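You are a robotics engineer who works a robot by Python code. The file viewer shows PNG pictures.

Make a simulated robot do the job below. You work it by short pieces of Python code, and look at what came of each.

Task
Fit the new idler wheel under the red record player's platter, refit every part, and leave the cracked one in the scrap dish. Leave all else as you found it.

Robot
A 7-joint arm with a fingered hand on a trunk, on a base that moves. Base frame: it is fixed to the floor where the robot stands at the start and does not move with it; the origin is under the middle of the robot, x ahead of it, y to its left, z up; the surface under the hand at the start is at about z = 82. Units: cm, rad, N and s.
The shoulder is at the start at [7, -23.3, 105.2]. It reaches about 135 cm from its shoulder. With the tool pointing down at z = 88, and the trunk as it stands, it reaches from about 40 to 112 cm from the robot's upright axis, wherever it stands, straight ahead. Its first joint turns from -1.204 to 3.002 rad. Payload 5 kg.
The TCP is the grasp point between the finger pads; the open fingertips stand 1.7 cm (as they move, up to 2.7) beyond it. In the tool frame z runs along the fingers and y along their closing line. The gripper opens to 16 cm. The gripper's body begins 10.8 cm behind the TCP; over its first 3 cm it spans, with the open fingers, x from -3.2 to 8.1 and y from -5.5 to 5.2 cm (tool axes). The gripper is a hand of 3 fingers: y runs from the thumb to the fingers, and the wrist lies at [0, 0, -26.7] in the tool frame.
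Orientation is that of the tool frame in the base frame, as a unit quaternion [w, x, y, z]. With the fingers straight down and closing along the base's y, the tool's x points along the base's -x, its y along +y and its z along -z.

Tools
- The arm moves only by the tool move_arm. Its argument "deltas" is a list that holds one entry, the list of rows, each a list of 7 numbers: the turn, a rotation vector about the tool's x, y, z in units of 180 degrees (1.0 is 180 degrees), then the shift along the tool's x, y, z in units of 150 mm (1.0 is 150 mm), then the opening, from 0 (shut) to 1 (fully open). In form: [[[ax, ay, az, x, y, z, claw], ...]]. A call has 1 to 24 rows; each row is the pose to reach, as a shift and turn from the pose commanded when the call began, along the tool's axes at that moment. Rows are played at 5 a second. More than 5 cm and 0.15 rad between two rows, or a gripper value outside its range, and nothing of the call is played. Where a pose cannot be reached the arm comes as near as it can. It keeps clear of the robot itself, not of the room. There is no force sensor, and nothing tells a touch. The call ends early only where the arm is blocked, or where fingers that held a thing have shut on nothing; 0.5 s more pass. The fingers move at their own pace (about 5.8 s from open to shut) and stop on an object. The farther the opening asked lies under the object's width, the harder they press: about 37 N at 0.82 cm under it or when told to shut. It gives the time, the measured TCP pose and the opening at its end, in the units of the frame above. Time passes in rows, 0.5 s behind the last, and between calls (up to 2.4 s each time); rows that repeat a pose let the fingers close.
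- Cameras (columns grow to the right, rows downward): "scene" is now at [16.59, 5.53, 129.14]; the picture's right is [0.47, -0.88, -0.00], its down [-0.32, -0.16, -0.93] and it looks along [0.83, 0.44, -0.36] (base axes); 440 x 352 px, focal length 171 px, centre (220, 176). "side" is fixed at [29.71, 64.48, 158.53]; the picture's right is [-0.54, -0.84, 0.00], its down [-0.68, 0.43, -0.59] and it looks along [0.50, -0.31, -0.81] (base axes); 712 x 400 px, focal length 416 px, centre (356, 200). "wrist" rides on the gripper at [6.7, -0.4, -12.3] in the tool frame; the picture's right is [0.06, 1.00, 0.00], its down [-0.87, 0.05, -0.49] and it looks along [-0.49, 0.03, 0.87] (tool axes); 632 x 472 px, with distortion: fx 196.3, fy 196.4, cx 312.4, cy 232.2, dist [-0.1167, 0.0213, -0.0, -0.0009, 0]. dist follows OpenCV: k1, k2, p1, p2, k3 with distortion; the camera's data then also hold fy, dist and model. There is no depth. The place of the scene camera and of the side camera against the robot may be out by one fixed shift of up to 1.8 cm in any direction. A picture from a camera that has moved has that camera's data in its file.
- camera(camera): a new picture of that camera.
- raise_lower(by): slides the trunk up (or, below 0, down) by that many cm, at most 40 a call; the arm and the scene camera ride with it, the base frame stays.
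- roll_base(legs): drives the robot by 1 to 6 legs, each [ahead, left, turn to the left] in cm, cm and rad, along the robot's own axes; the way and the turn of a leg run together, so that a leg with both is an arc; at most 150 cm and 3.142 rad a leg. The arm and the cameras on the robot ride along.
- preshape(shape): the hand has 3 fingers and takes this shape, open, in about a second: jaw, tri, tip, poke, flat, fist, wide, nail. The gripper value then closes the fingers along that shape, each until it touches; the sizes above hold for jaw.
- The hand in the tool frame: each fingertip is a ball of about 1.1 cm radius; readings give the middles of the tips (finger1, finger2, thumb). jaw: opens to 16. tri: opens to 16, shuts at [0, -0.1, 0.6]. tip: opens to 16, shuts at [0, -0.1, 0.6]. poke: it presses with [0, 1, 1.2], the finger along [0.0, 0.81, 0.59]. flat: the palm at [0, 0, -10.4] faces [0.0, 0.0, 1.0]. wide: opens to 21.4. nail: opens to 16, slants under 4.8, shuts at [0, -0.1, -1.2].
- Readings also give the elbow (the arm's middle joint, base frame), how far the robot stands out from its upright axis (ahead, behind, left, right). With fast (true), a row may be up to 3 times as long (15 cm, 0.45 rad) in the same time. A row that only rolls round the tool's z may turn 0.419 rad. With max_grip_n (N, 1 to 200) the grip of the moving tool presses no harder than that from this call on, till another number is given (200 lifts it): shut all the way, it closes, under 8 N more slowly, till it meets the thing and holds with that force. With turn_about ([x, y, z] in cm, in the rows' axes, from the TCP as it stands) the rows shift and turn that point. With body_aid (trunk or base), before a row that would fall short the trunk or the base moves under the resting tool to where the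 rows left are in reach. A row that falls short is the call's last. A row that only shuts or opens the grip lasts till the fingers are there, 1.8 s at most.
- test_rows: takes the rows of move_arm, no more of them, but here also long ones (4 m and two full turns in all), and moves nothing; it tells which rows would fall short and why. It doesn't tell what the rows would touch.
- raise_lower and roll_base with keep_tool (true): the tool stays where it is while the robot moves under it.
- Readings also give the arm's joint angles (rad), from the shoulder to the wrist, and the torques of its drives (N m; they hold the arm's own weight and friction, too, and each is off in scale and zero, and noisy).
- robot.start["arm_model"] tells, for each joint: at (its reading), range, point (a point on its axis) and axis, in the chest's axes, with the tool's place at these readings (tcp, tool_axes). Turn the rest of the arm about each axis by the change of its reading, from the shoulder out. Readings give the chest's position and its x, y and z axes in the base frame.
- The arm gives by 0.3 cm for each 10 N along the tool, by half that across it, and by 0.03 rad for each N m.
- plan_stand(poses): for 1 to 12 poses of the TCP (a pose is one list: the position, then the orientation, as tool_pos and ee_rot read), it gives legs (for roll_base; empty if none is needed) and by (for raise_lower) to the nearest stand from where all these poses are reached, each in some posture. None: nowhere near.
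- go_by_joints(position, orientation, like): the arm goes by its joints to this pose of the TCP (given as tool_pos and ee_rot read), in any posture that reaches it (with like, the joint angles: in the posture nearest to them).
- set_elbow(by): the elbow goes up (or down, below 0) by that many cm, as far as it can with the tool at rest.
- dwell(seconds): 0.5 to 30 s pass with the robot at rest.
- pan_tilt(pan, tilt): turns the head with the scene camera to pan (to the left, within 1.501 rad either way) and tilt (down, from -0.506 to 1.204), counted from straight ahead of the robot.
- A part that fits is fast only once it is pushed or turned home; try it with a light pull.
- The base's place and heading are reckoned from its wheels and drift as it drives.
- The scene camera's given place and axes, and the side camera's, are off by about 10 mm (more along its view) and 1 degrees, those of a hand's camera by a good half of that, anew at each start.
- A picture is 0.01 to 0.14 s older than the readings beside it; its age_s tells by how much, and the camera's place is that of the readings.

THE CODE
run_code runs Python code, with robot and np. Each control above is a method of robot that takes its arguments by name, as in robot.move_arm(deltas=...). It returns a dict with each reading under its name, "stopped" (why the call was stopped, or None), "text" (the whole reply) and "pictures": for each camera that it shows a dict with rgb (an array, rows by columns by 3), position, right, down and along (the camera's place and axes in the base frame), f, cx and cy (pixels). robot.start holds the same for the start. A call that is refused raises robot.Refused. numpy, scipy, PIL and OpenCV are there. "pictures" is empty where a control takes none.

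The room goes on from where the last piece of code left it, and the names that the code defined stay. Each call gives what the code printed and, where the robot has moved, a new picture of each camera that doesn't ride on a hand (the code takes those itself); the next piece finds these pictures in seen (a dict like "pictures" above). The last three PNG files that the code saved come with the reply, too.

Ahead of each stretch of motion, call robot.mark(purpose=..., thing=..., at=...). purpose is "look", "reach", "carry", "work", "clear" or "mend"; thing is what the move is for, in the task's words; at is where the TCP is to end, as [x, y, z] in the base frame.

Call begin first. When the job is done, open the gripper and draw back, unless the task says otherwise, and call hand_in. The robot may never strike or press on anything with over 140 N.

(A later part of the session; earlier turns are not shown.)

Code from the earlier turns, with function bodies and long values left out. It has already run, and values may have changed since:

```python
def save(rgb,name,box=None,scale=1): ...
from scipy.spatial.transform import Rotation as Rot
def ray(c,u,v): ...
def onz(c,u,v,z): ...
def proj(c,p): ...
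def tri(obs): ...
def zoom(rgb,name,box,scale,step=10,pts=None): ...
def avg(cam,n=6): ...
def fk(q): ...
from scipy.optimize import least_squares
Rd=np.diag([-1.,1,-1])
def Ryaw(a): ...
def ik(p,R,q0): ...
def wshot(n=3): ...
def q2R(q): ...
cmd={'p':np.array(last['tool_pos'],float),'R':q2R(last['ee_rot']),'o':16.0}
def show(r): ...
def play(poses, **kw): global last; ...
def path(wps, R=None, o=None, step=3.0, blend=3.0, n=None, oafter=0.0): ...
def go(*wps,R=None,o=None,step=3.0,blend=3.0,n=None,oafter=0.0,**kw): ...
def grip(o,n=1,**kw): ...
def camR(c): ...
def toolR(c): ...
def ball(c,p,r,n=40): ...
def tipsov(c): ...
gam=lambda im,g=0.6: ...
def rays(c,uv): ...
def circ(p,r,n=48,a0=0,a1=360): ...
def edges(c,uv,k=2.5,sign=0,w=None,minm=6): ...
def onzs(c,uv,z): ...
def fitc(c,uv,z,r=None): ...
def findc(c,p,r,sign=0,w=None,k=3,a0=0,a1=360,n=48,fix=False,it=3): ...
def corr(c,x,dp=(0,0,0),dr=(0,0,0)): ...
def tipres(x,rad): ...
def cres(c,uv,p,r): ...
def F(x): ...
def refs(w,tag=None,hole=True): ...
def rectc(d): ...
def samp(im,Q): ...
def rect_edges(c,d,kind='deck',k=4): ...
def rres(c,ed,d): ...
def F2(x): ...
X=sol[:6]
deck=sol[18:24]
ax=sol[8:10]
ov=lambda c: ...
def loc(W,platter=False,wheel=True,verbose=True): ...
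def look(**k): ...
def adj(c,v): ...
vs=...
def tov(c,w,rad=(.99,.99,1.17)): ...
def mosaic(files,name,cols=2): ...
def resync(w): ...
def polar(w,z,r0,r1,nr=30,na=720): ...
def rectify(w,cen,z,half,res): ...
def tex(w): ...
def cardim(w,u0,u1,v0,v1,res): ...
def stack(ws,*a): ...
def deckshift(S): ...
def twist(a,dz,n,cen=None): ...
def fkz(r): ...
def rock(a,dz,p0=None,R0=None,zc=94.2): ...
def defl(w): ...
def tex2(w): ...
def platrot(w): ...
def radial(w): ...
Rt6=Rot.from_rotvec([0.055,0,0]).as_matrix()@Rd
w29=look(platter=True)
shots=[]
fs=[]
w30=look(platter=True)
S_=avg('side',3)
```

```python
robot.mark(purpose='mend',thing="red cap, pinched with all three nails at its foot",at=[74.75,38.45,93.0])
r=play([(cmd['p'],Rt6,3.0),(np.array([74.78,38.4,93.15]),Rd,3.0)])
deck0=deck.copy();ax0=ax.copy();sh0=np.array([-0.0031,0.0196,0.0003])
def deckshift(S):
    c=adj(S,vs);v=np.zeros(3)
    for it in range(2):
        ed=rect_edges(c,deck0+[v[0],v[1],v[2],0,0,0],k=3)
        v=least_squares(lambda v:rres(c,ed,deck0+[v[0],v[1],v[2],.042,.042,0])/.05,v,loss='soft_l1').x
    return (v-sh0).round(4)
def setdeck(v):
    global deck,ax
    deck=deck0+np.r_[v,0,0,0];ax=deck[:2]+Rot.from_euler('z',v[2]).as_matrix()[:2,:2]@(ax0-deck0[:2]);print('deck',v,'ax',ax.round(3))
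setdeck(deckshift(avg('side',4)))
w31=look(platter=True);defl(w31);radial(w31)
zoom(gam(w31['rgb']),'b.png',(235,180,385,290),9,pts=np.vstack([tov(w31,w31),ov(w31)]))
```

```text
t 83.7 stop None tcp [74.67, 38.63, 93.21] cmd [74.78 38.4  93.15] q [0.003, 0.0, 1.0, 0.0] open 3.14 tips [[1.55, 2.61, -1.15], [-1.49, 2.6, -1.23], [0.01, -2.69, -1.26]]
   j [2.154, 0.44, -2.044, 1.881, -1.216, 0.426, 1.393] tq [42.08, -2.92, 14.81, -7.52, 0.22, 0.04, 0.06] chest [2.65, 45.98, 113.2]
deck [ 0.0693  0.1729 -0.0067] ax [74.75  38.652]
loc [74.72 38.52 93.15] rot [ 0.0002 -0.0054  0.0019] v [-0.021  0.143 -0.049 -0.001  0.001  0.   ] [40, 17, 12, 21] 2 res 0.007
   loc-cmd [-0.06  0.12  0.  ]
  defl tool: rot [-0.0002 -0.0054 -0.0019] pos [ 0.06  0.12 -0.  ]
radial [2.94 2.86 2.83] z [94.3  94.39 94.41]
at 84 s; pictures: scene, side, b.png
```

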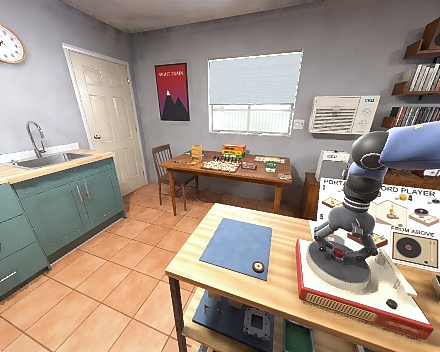

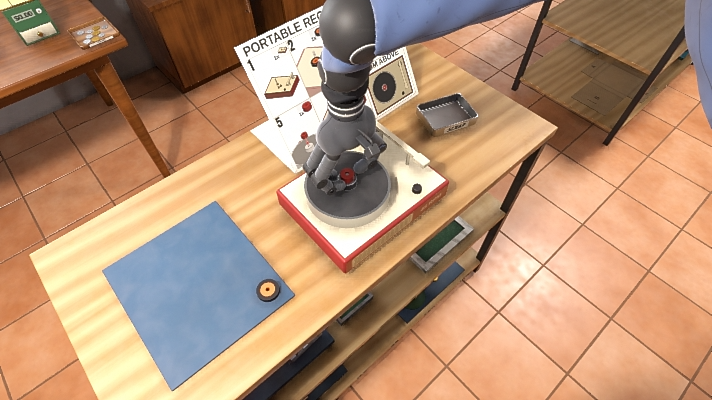

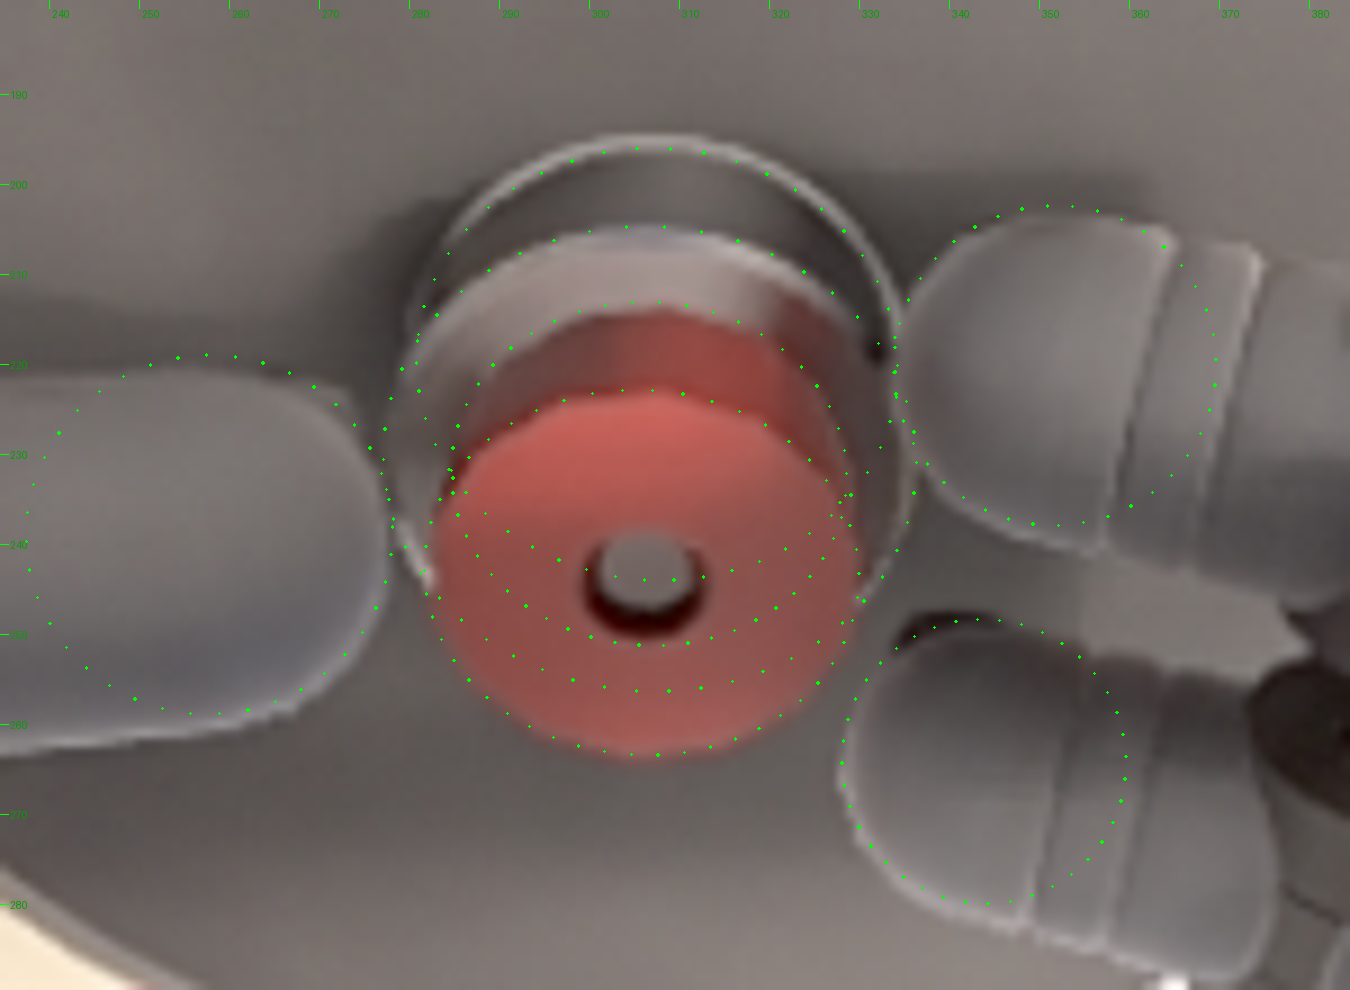

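```python
p=np.array([74.81,38.33,93.15])
Rt2=Rot.from_rotvec([0.015,0,0]).as_matrix()@Rd
r=play([(p,Rd,2.35),(p,Rd,2.35),(p+[0,0,-.2],Rt2,2.35),(p+[0,0,-.42],Rt2,2.35)]+[(p+[0,0,-.42],Rt2,0)]*9)
w32=look(platter=True);defl(w32);radial(w32)
zoom(gam(w32['rgb']),'b.png',(235,180,385,290),9,pts=np.vstack([tov(w32,w32),ov(w32)]))
```

```text
t 87.5 stop None tcp [74.69, 38.23, 92.91] cmd [74.81 38.33 92.73] q [0.002, 0.0, 1.0, 0.001] open 1.57 tips [[1.42, 1.76, -1.27], [-1.49, 1.8, -1.23], [-0.09, -2.15, -1.28]]
   j [2.15, 0.443, -2.044, 1.88, -1.216, 0.424, 1.389] tq [39.09, -3.31, 14.46, -4.8, 1.01, 0.75, 0.04] chest [2.64, 45.93, 113.2]
loc [74.75 38.25 92.95] rot [ 0.0044 -0.0025  0.0008] v [-0.128 -0.035  0.065  0.001 -0.    -0.001] [40, 17, 11, 21] 2 res 0.01
   loc-cmd [-0.06 -0.08  0.22]
  defl tool: rot [ 0.0106 -0.0025 -0.0008] pos [ 0.06 -0.08 -0.22]
radial [1.96 2.03 2.56] z [94.23 94.19 94.22]
at 88 s; pictures: scene, side, b.png
```

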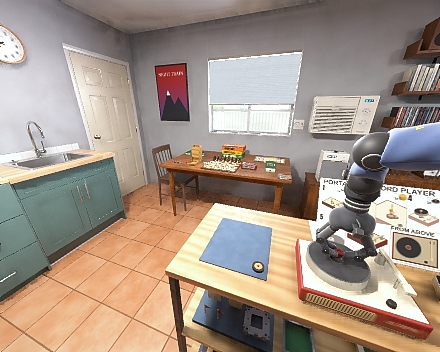

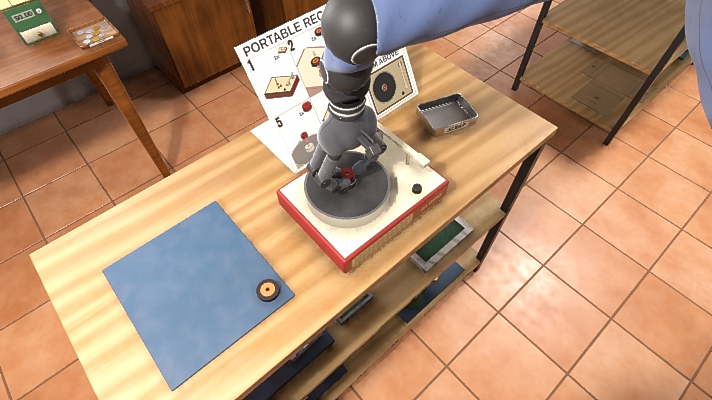

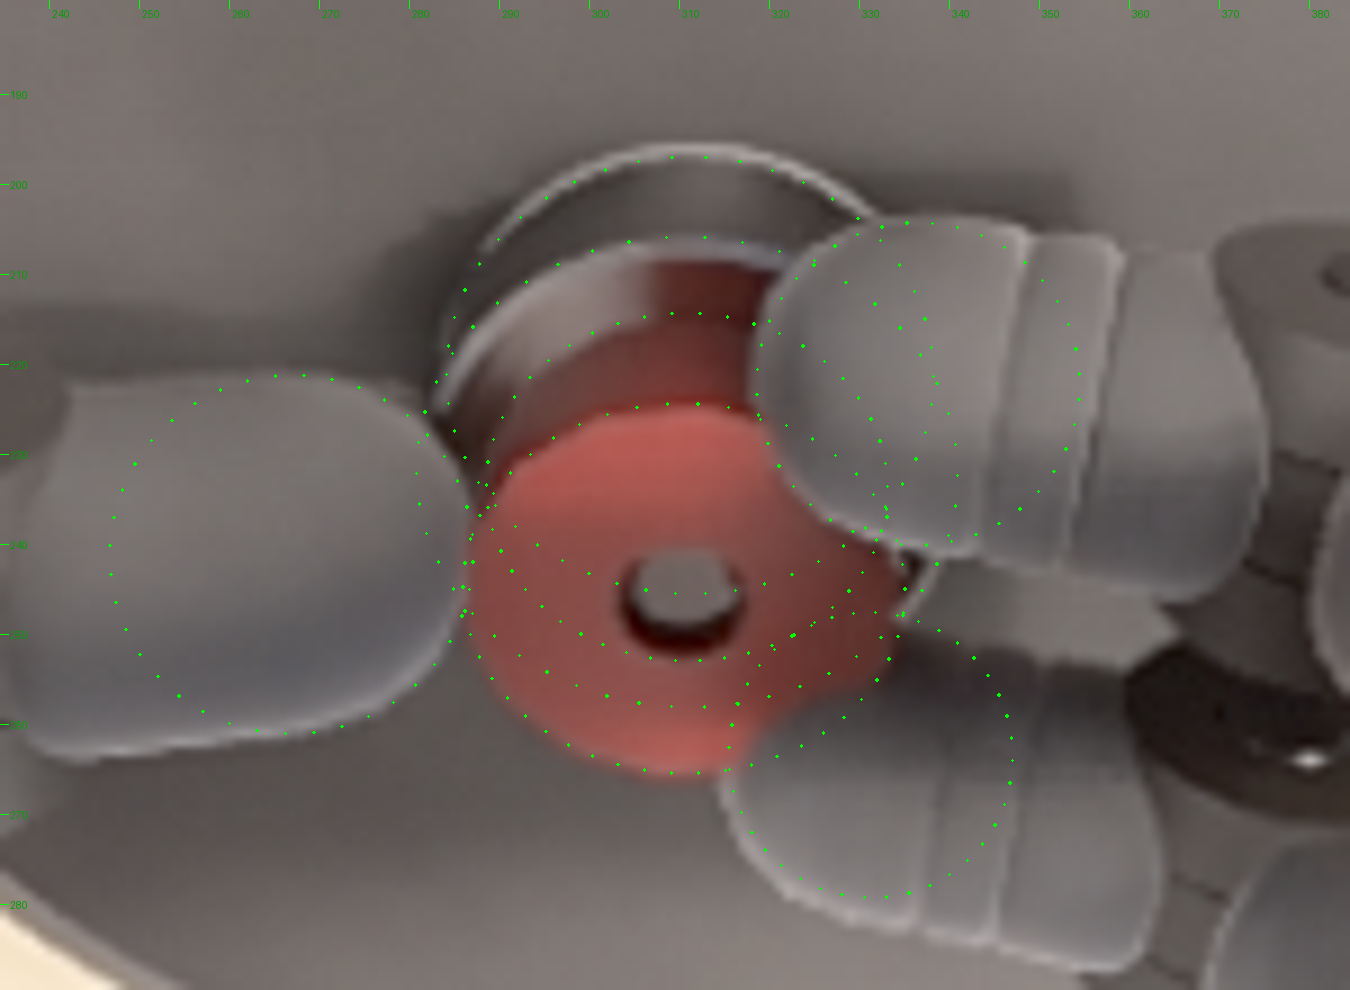

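```python
robot.mark(purpose='work',thing="red cap, prised off the spindle against the hub",at=[74.75,38.3,93.6])
def roll(a,dz,cen,p0=None,R0=None):
    p0=cmd['p'] if p0 is None else p0;R0=cmd['R'] if R0 is None else R0
    Rx=Rot.from_rotvec([a,0,0]).as_matrix();return (cen+Rx@(p0-cen)+[0,0,dz],Rx@R0,cmd['o'])
cen=np.array([ax[0],ax[1],93.6])
r=play([roll(0.05,0.3,cen),roll(0.11,0.6,cen)])
w33=look(platter=True);defl(w33);radial(w33);print(deckshift(avg('side',2)))
zoom(gam(w33['rgb']),'b.png',(235,180,385,290),9,pts=np.vstack([tov(w33,w33),ov(w33)]))
```

```text
t 88.3 stop None tcp [74.78, 38.37, 93.1] cmd [74.81 38.43 93.3 ] q [0.001, 0.001, 0.999, 0.051] open 1.46 tips [[1.46, 1.84, -1.09], [-1.44, 2.01, -1.09], [-0.09, -2.15, -1.28]]
   j [2.129, 0.513, -2.014, 1.901, -1.164, 0.419, 1.388] tq [43.64, -7.04, 21.72, -6.97, 3.13, 1.77, 0.18] chest [2.7, 45.88, 113.16]
loc [74.75 38.21 93.03] rot [ 0.1019 -0.0006 -0.002 ] v [-0.027 -0.029 -0.013 -0.001  0.003  0.001] [40, 16, 11, 16] 2 res 0.009
   loc-cmd [-0.06 -0.22 -0.27]
  defl tool: rot [ 0.0231 -0.0007  0.002 ] pos [ 0.06 -0.25  0.24]
radial [1.94 2.04 2.71] z [94.31 94.32 94.09]
[ 0.0686  0.172  -0.0069]
at 88 s; pictures: scene, side, b.png
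```

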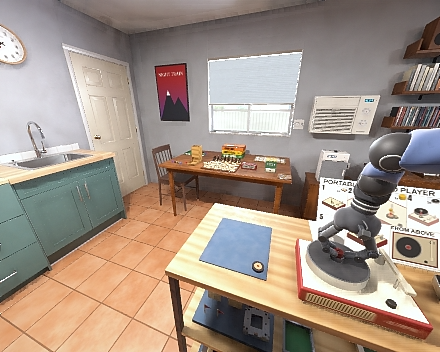

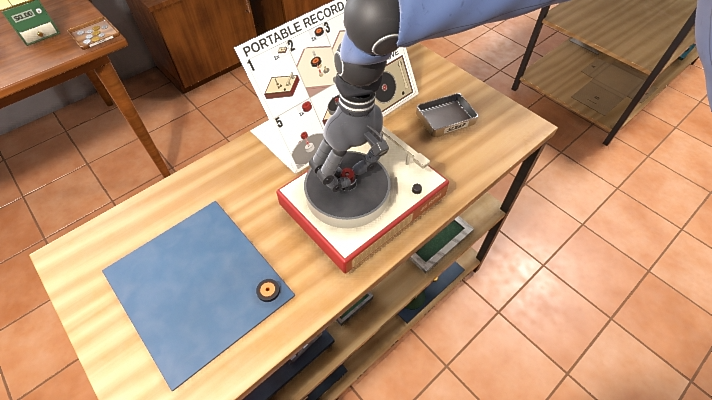

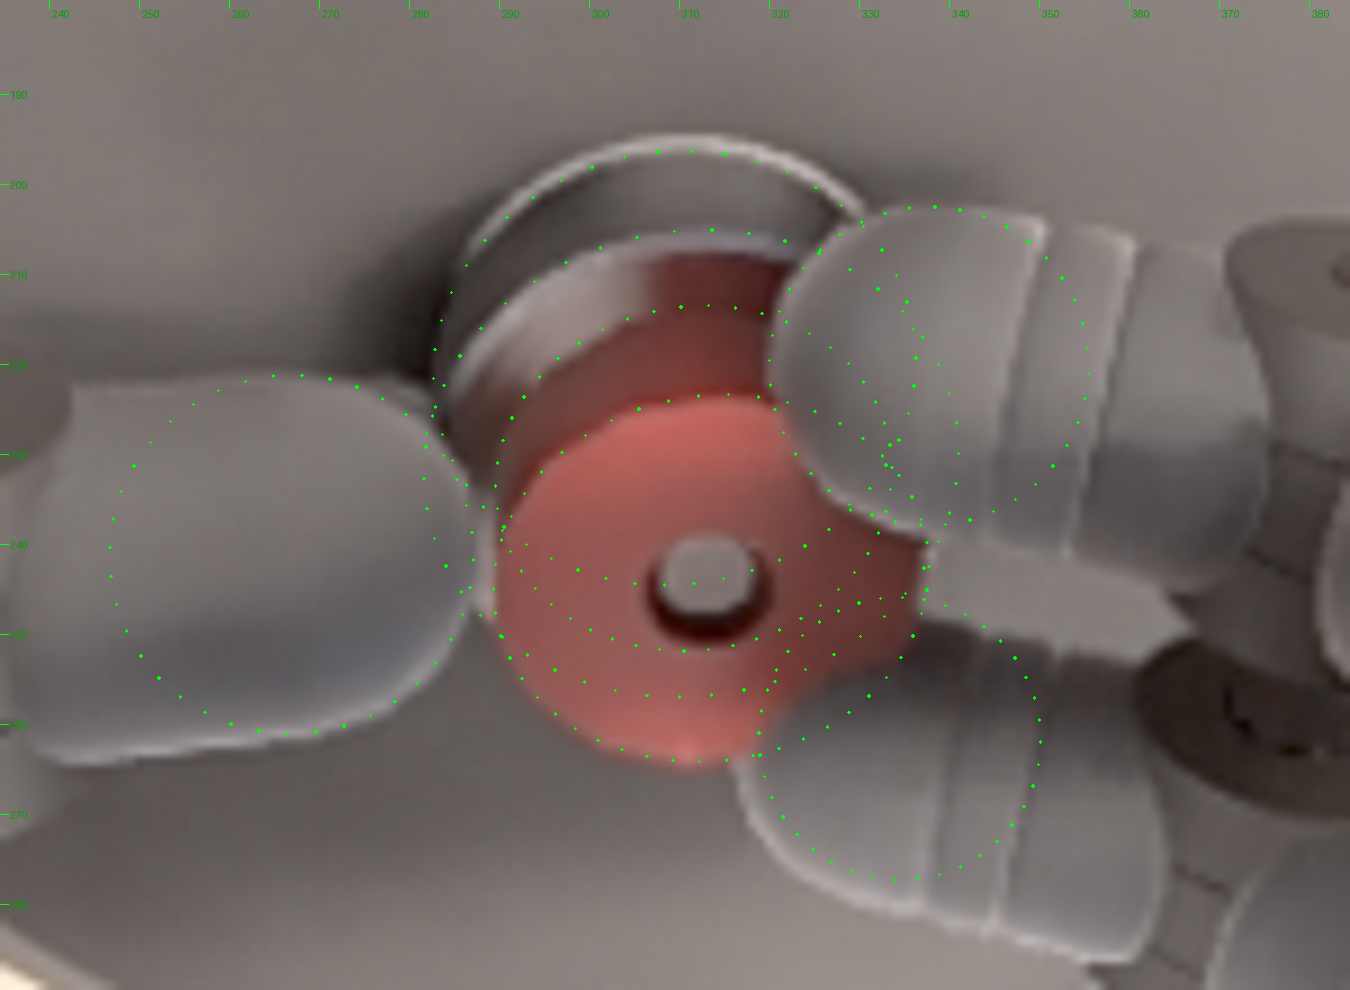

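```python
p,R,o=roll(0.05,0.42,np.array([ax[0],ax[1],93.3]));p[1]-=0.2
r=play([(p,R,o)])
w34=look(platter=True);defl(w34);radial(w34);print(deckshift(avg('side',2)))
zoom(gam(w34['rgb']),'b.png',(235,180,385,290),9,pts=np.vstack([tov(w34,w34),ov(w34)]))
```

```text
t 89.1 stop None tcp [74.81, 38.2, 93.15] cmd [74.81 38.23 93.71] q [0.001, 0.001, 0.997, 0.075] open 1.38 tips [[1.59, 2.02, -0.98], [-1.55, 2.07, -0.99], [-0.1, -2.07, -1.31]]
   j [2.121, 0.548, -2.002, 1.915, -1.138, 0.415, 1.382] tq [52.35, -3.23, 25.75, -12.41, 2.58, 0.91, 0.31] chest [2.77, 45.91, 113.16]
loc [74.76 38.2  93.11] rot [ 0.1506 -0.0041 -0.0014] v [ 0.008 -0.021  0.052  0.002  0.001 -0.002] [38, 15, 11, 13] 2 res 0.009
   loc-cmd [-0.05 -0.03 -0.6 ]
  defl tool: rot [ 0.0244 -0.0042  0.001 ] pos [ 0.05 -0.14  0.59]
radial [2.11 2.12 2.7 ] z [94.37 94.4  94.09]
[ 0.0691  0.1736 -0.0068]
at 90 s; pictures: scene, side, b.png
```

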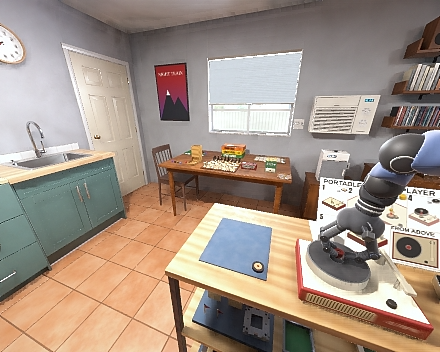

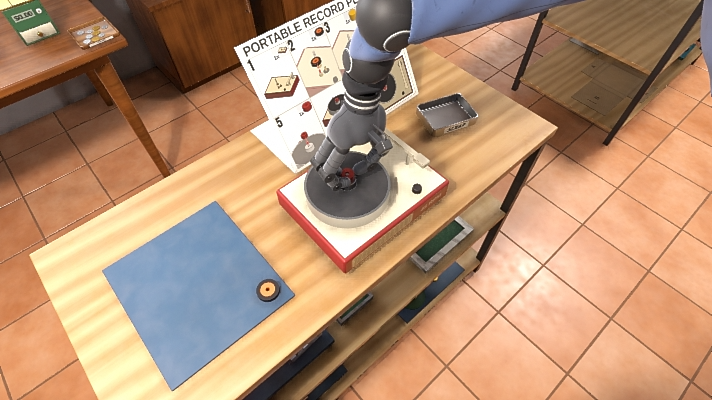

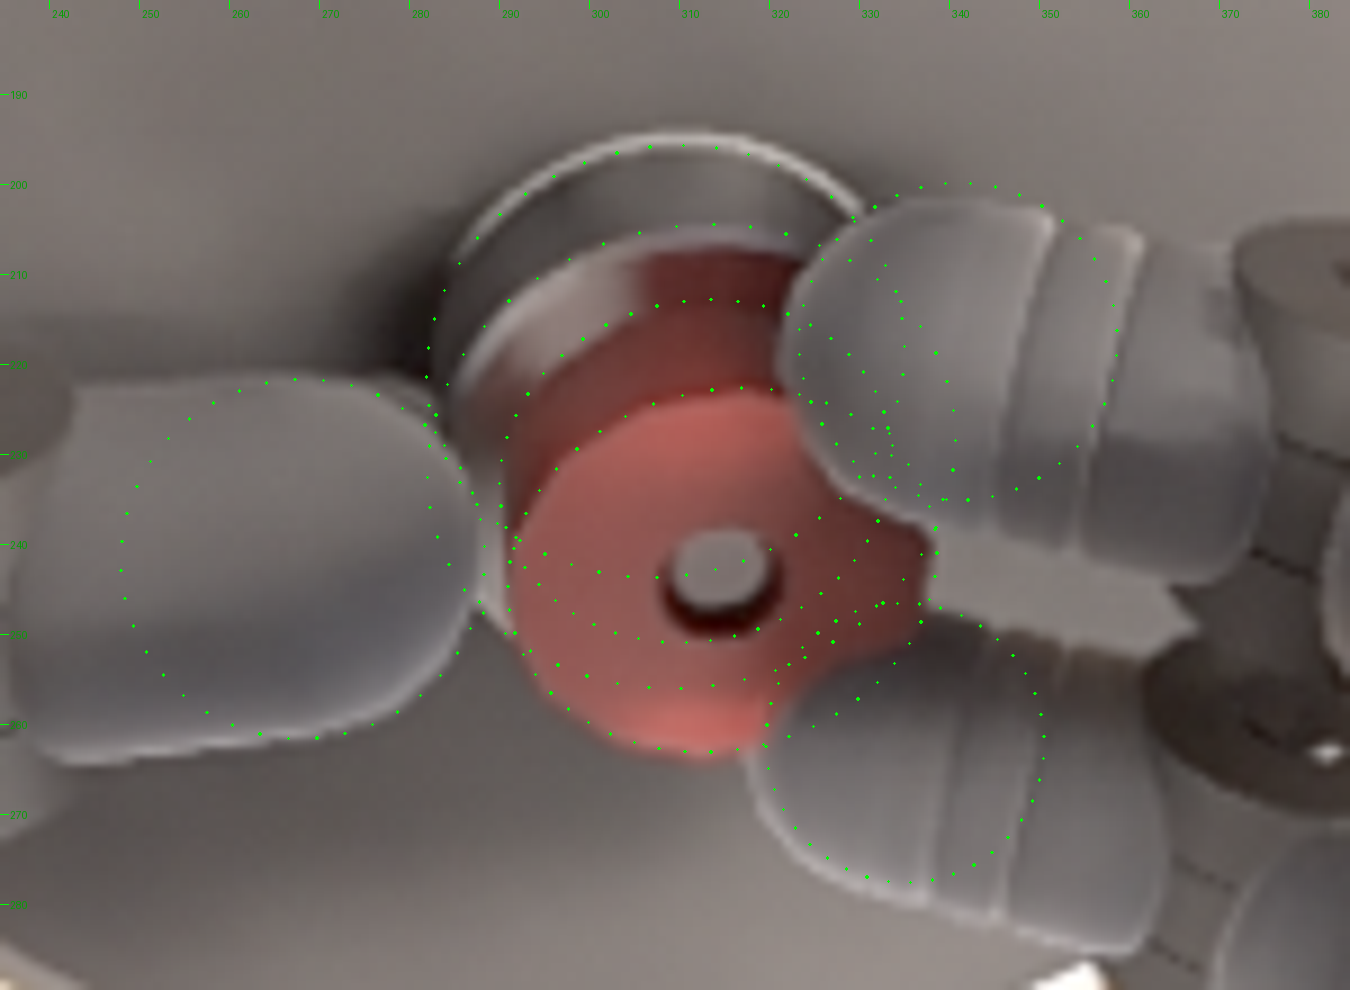

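```python
c_=np.array([ax[0],ax[1]-0.6,93.4])
r=play([roll(0.06,0.0,c_),roll(0.12,0.03,c_)])
w35=look(platter=True);defl(w35);radial(w35);print(deckshift(avg('side',2)))
zoom(gam(w35['rgb']),'b.png',(235,180,385,290),9,pts=np.vstack([tov(w35,w35),ov(w35)]))
```

```text
t 93.3 stop None tcp [74.69, 38.3, 93.49] cmd [74.81 38.19 93.76] q [0.0, 0.0, 0.99, 0.14] open 1.36 tips [[1.53, 2.05, -0.9], [-1.55, 2.07, -0.99], [0.06, -2.17, -1.19]]
   j [2.094, 0.63, -1.979, 1.93, -1.052, 0.426, 1.367] tq [47.62, -5.01, 22.53, -9.81, 2.35, 0.51, 0.3] chest [2.74, 45.87, 113.11]
loc [74.76 38.29 93.48] rot [ 0.2829 -0.0044  0.002 ] v [-0.105 -0.129 -0.007 -0.    -0.001 -0.   ] [33, 14, 10, 10] 2 res 0.011
   loc-cmd [-0.05  0.1  -0.27]
  defl tool: rot [ 0.0121 -0.0041 -0.0026] pos [0.05 0.01 0.29]
radial [2.04 2.05 2.78] z [94.91 95.02 94.02]
[ 0.076   0.1909 -0.0081]
at 95 s; pictures: scene, side, b.png
```

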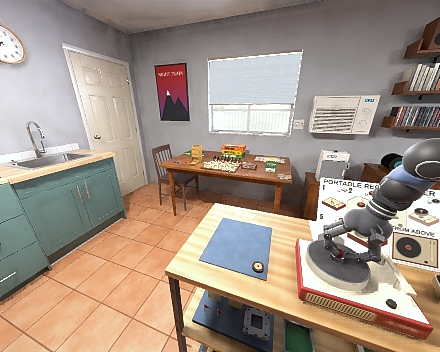

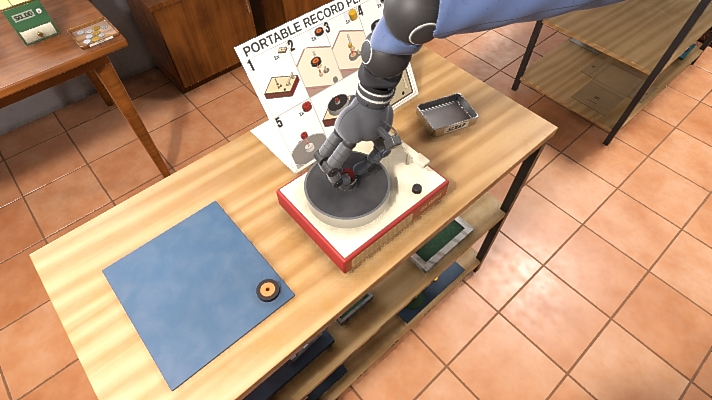

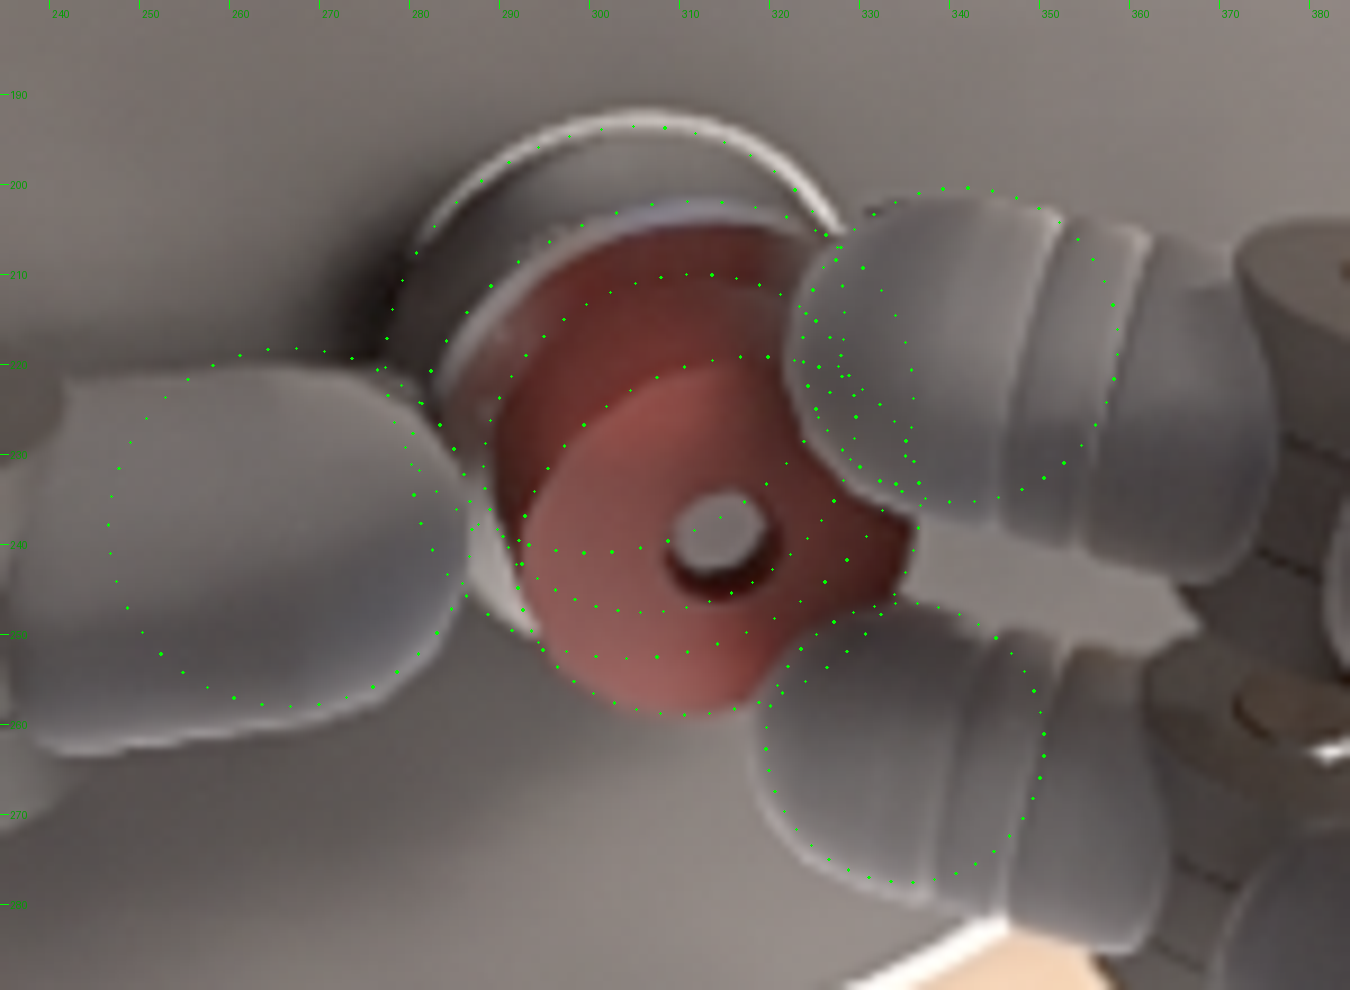

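```python
robot.mark(purpose='mend',thing="red cap, pinched evenly with all three nails",at=[74.75,38.5,93.15])
r=play([(cmd['p'],cmd['R'],3.4)]+path([[74.81,38.48,93.2]],R=Rd,o=3.2,n=4))
setdeck(deckshift(avg('side',4)))
w=look(platter=True);defl(w);radial(w)
p=cmd['p']+np.clip(np.array([ax[0],ax[1]-0.17,93.15])-w['tcpc'],-.3,.3)
r=play([(p,Rd,2.6)]+[(p,Rd,0)]*9)
w36=look(platter=True);defl(w36);radial(w36)
zoom(gam(w36['rgb']),'b.png',(235,180,385,290),9,pts=np.vstack([tov(w36,w36),ov(w36)]))
```

```text
t 97.1 stop None tcp [74.76, 38.34, 93.17] cmd [74.81 38.48 93.2 ] q [0.0, 0.0, 1.0, 0.0] open 3.25 tips [[1.48, 2.73, -1.11], [-1.51, 2.72, -1.14], [0.01, -2.72, -1.27]]
   j [2.152, 0.44, -2.042, 1.874, -1.22, 0.431, 1.388] tq [41.4, -2.51, 14.45, -7.53, 0.16, 0.1, 0.1] chest [2.49, 46.04, 113.17]
deck [ 0.0765  0.1923 -0.008 ] ax [74.763 38.671]
loc [74.8  38.47 93.19] rot [ 0.0027 -0.0002  0.0015] v [-0.075  0.004 -0.039  0.     0.    -0.001] [40, 17, 12, 21] 2 res 0.006
   loc-cmd [-0.01 -0.01 -0.01]
  defl tool: rot [-0.0027 -0.0002 -0.0015] pos [ 0.01 -0.01  0.01]
radial [2.91 2.95 2.93] z [94.31 94.34 94.46]
t 99.9 stop None tcp [74.67, 38.61, 93.28] cmd [74.77 38.52 93.16] q [0.001, -0.001, 1.0, 0.003] open 1.71 tips [[1.55, 1.7, -1.31], [-1.44, 1.89, -1.31], [-0.07, -1.98, -1.47]]
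   j [2.152, 0.442, -2.039, 1.878, -1.218, 0.433, 1.389] tq [40.55, -4.04, 14.43, -6.68, 0.79, 0.14, 0.31] chest [2.47, 45.99, 113.17]
loc [74.68 38.53 93.27] rot [ 0.007  -0.0005  0.0027] v [-0.058  0.085 -0.017  0.001  0.    -0.   ] [40, 17, 10, 25] 2 res 0.011
   loc-cmd [-0.1   0.01  0.11]
  defl tool: rot [-0.007  -0.0005 -0.0027] pos [ 0.1   0.01 -0.11]
radial [2.25 2.2  2.13] z [94.59 94.59 94.73]
at 100 s; pictures: scene, side, b.png
```

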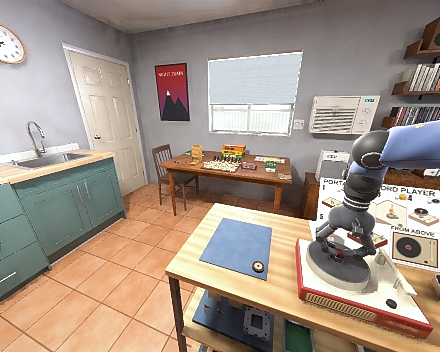

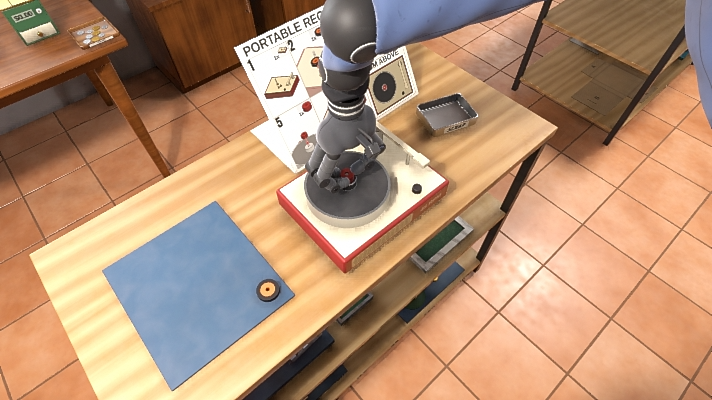

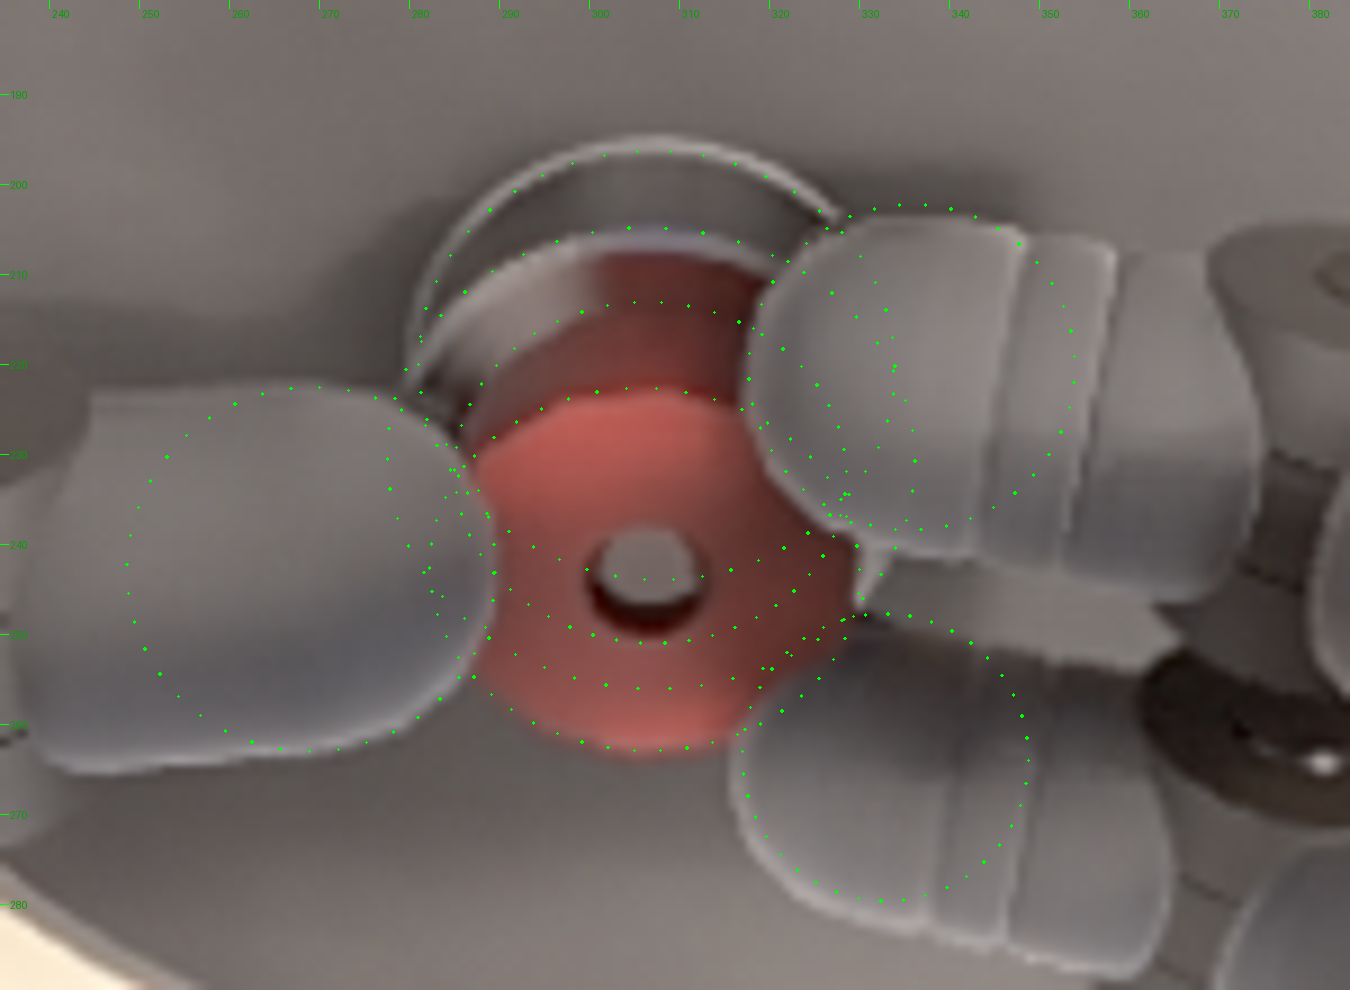

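```python
p=cmd['p']+[0.02,0,-0.45]
r=play([(cmd['p'],Rd,2.1),(p,Rd,2.1),(p,Rd,2.1)]+[(p,Rd,0)]*9)
w37=look(platter=True);defl(w37);radial(w37)
zoom(gam(w37['rgb']),'b.png',(235,180,385,290),9,pts=np.vstack([tov(w37,w37),ov(w37)]))
```

```text
t 102.9 stop None tcp [74.77, 38.5, 92.95] cmd [74.79 38.52 92.71] q [0.001, -0.001, 1.0, 0.003] open 1.49 tips [[1.5, 1.59, -1.34], [-1.53, 1.59, -1.29], [-0.03, -1.96, -1.48]]
   j [2.147, 0.442, -2.04, 1.878, -1.216, 0.426, 1.389] tq [40.15, -4.02, 15.4, -6.85, 1.39, 0.13, 0.22] chest [2.53, 45.77, 113.18]
loc [74.73 38.48 92.91] rot [ 0.0057 -0.0012  0.0026] v [ 0.002 -0.029  0.08   0.    -0.    -0.001] [40, 17, 10, 22] 2 res 0.007
   loc-cmd [-0.07 -0.04  0.2 ]
  defl tool: rot [-0.0057 -0.0012 -0.0026] pos [ 0.07 -0.04 -0.2 ]
radial [2.07 2.04 2.16] z [94.25 94.21 94.38]
at 103 s; pictures: scene, side, b.png
```

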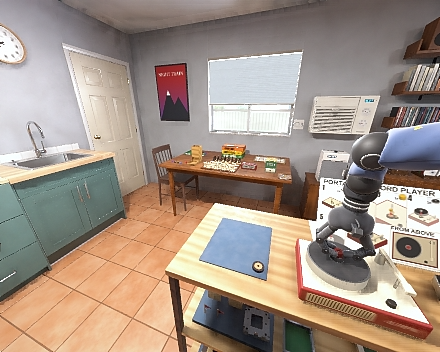

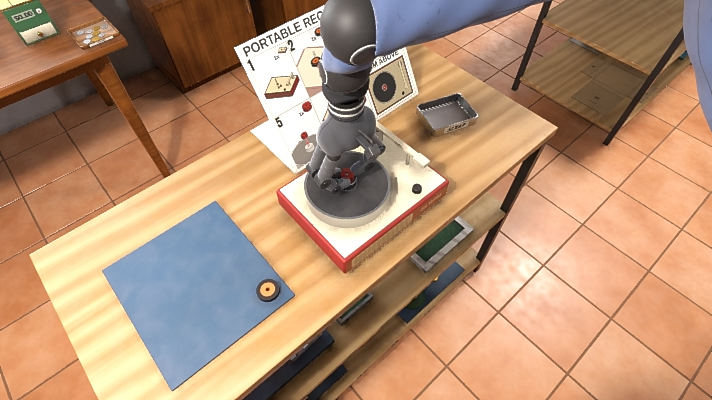

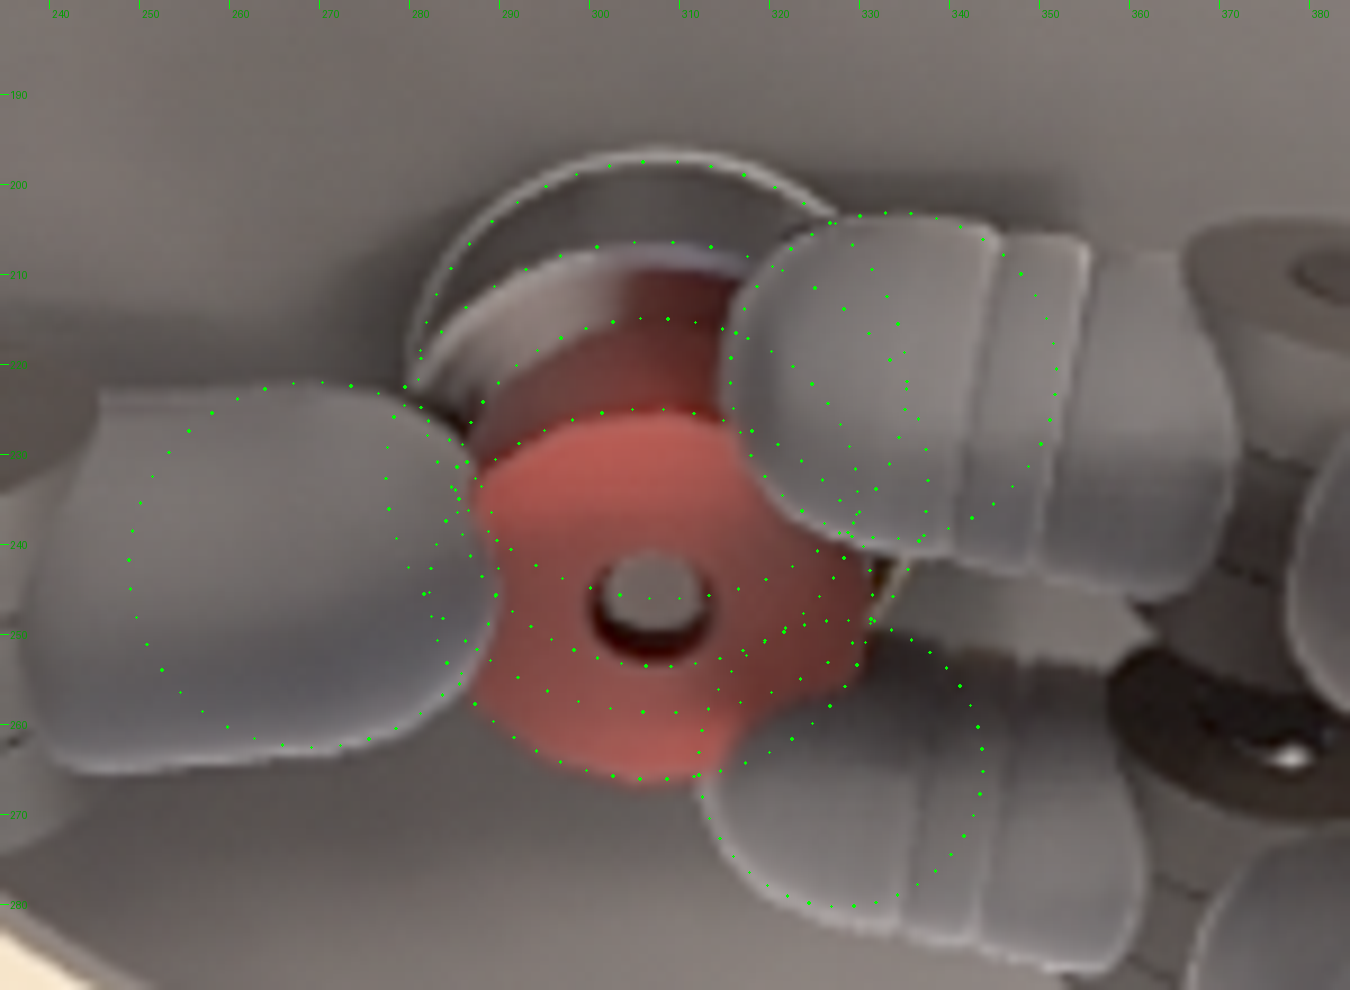

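```python
robot.mark(purpose='work',thing="red cap, tugged off the spindle",at=[74.78,38.5,94.7])
pg=cmd['p'].copy()
r=play([(np.r_[pg[:2],94.7],Rd,0)]);shots=[(wshot(1),avg('side',1),cmd['p'].copy())]
if not r['stopped'] and r['joint torques'][0]>48:
    r=play([(np.r_[pg[:2],z],Rd,0) for z in (94.3,93.9,93.5,93.1,92.9)]);shots.append((wshot(1),avg('side',1),cmd['p'].copy()))
fs=[]
for k,(W_,S_,pc) in enumerate(shots):
    w=corr(W_,X);radial(w);print(w['tcpc']-pc,deckshift(S_));zoom(gam(w['rgb']),f't{k}.bmp',(255,180,365,285),6,pts=ov(w));fs.append(f't{k}.bmp')
mosaic(fs,'a.png');zoom(gam(S_['rgb'],.8),'b.png',(300,125,400,215),10)
```

```text
t 103.6 stop None tcp [74.67, 38.46, 93.65] cmd [74.79 38.52 94.7 ] q [-0.002, -0.001, 1.0, -0.002] open 1.01 tips [[1.51, 1.61, -1.1], [-1.52, 1.67, -0.99], [0.06, -1.83, -1.29]]
   j [2.157, 0.44, -2.033, 1.878, -1.234, 0.44, 1.388] tq [58.0, -2.28, 26.58, -13.81, 0.61, 0.22, 0.24] chest [2.76, 45.83, 113.06]
t 104.9 stop None tcp [74.8, 38.9, 93.04] cmd [74.79 38.52 92.9 ] q [0.002, -0.001, 1.0, 0.001] open 1.06 tips [[1.54, 1.67, -1.11], [-1.52, 1.67, -0.99], [0.06, -1.81, -1.35]]
   j [2.149, 0.436, -2.04, 1.876, -1.216, 0.426, 1.393] tq [42.26, -1.34, 13.87, -9.8, -0.39, -0.71, 0.27] chest [2.5, 46.0, 113.26]
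radial [2.11 2.1  2.01] z [94.82 94.7  95.02]
[-0.07424519 -0.02755022 -0.98077317] [ 0.2302  0.2981 -0.0191]
radial [2.28 2.35 1.75] z [94.3  94.19 94.53]
[0.0282977  0.22536848 0.28964856] [ 0.2569 -0.405  -0.0106]
at 105 s; pictures: scene, side, a.png, b.png
```

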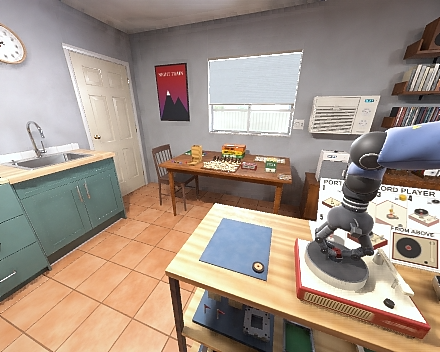

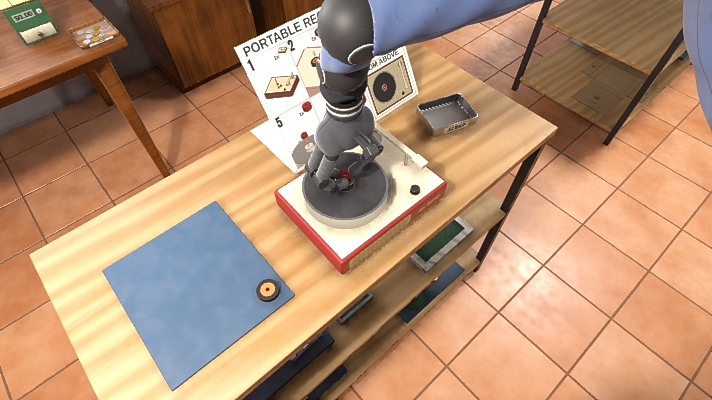

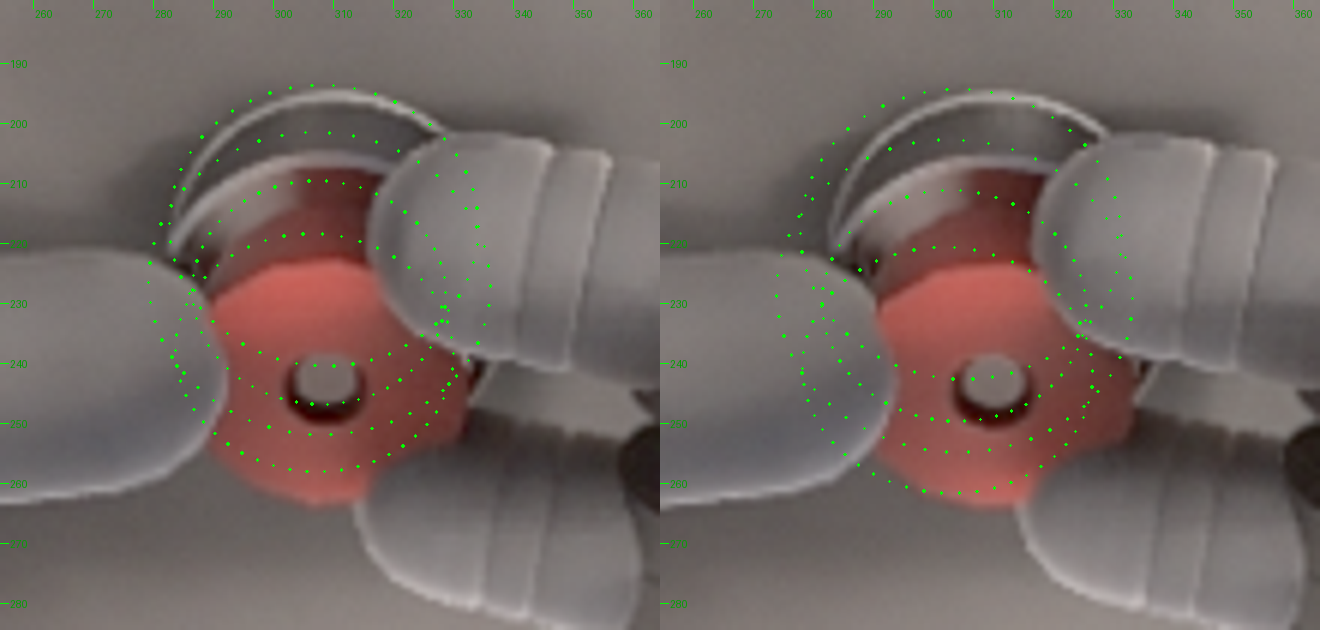

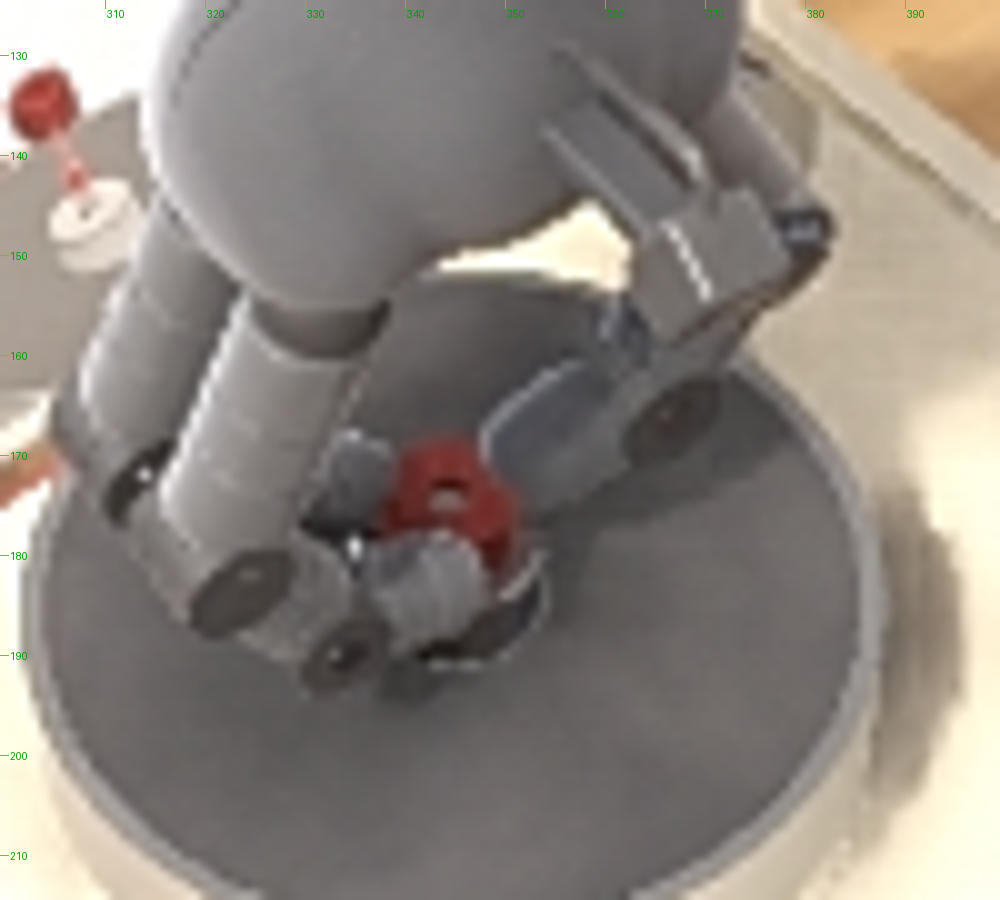

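```python
robot.mark(purpose='mend',thing="red cap, pinched clear of the hub to try its turn",at=[74.8,38.9,93.2])
r=play([(cmd['p'],Rd,3.0),(np.array([74.8,38.85,93.15]),Rd,3.0)])
dv=np.array([0.1,0.6,-0.012])
def deckshift(S,v0=None):
    c=adj(S,vs);v=(dv if v0 is None else np.array(v0))+sh0
    for it in range(3):
        ed=rect_edges(c,deck0+[v[0],v[1],v[2],0,0,0],k=4 if it==0 else 2)
        v=least_squares(lambda v:rres(c,ed,deck0+[v[0],v[1],v[2],.042,.042,0])/.05,v,loss='soft_l1').x
    return (v-sh0).round(4)
dv=deckshift(avg('side',4));setdeck(dv)
w=look(platter=True);defl(w);radial(w);print(platrot(w))
p=cmd['p']+np.clip(np.array([ax[0],ax[1]-0.17,93.12])-w['tcpc'],-.3,.3)
r=play([(p,Rd,2.6)]+[(p,Rd,0)]*9)
w38=look(platter=True);defl(w38);radial(w38);print(platrot(w38))
zoom(gam(w38['rgb']),'b.png',(235,180,385,290),9,pts=np.vstack([tov(w38,w38),ov(w38)]))
```

```text
t 107.2 stop None tcp [74.71, 38.83, 93.21] cmd [74.8  38.85 93.15] q [0.0, 0.0, 1.0, 0.0] open 3.11 tips [[1.49, 2.6, -1.08], [-1.5, 2.59, -1.24], [0.02, -2.75, -1.31]]
   j [2.15, 0.433, -2.039, 1.876, -1.22, 0.429, 1.393] tq [42.15, -2.68, 14.72, -7.38, 0.2, 0.12, 0.18] chest [2.5, 45.97, 113.22]
deck [ 0.0994  0.6569 -0.0117] ax [74.8   39.136]
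loc [74.72 38.85 93.17] rot [ 0.0006 -0.0009  0.0026] v [-0.121  0.025 -0.039  0.001  0.    -0.   ] [40, 17, 12, 26] 2 res 0.012
   loc-cmd [-0.08  0.    0.02]
  defl tool: rot [-0.0006 -0.0009 -0.0026] pos [ 0.08  0.   -0.02]
radial [2.8  2.71 3.03] z [94.25 94.41 94.48]
(np.float64(5.0), np.float64(4.6))
t 110.1 stop None tcp [74.78, 38.79, 93.13] cmd [74.88 38.96 93.1 ] q [0.001, -0.001, 1.0, 0.003] open 1.56 tips [[1.47, 1.92, -1.19], [-1.44, 1.77, -1.21], [0.06, -1.92, -1.37]]
   j [2.147, 0.436, -2.037, 1.873, -1.215, 0.431, 1.391] tq [43.35, -1.48, 13.32, -8.28, -0.68, -0.18, 0.32] chest [2.51, 45.99, 113.22]
loc [74.83 38.91 93.14] rot [0.0087 0.0004 0.003 ] v [-0.12  -0.026 -0.032  0.    -0.002  0.001] [40, 18, 9, 25] 2 res 0.01
   loc-cmd [-0.05 -0.05  0.04]
  defl tool: rot [-0.0087  0.0004 -0.003 ] pos [ 0.05 -0.05 -0.04]
radial [2.22 2.13 2.16] z [94.35 94.36 94.49]
(np.float64(5.0), np.float64(4.9))
at 110 s; pictures: scene, side, b.png
```

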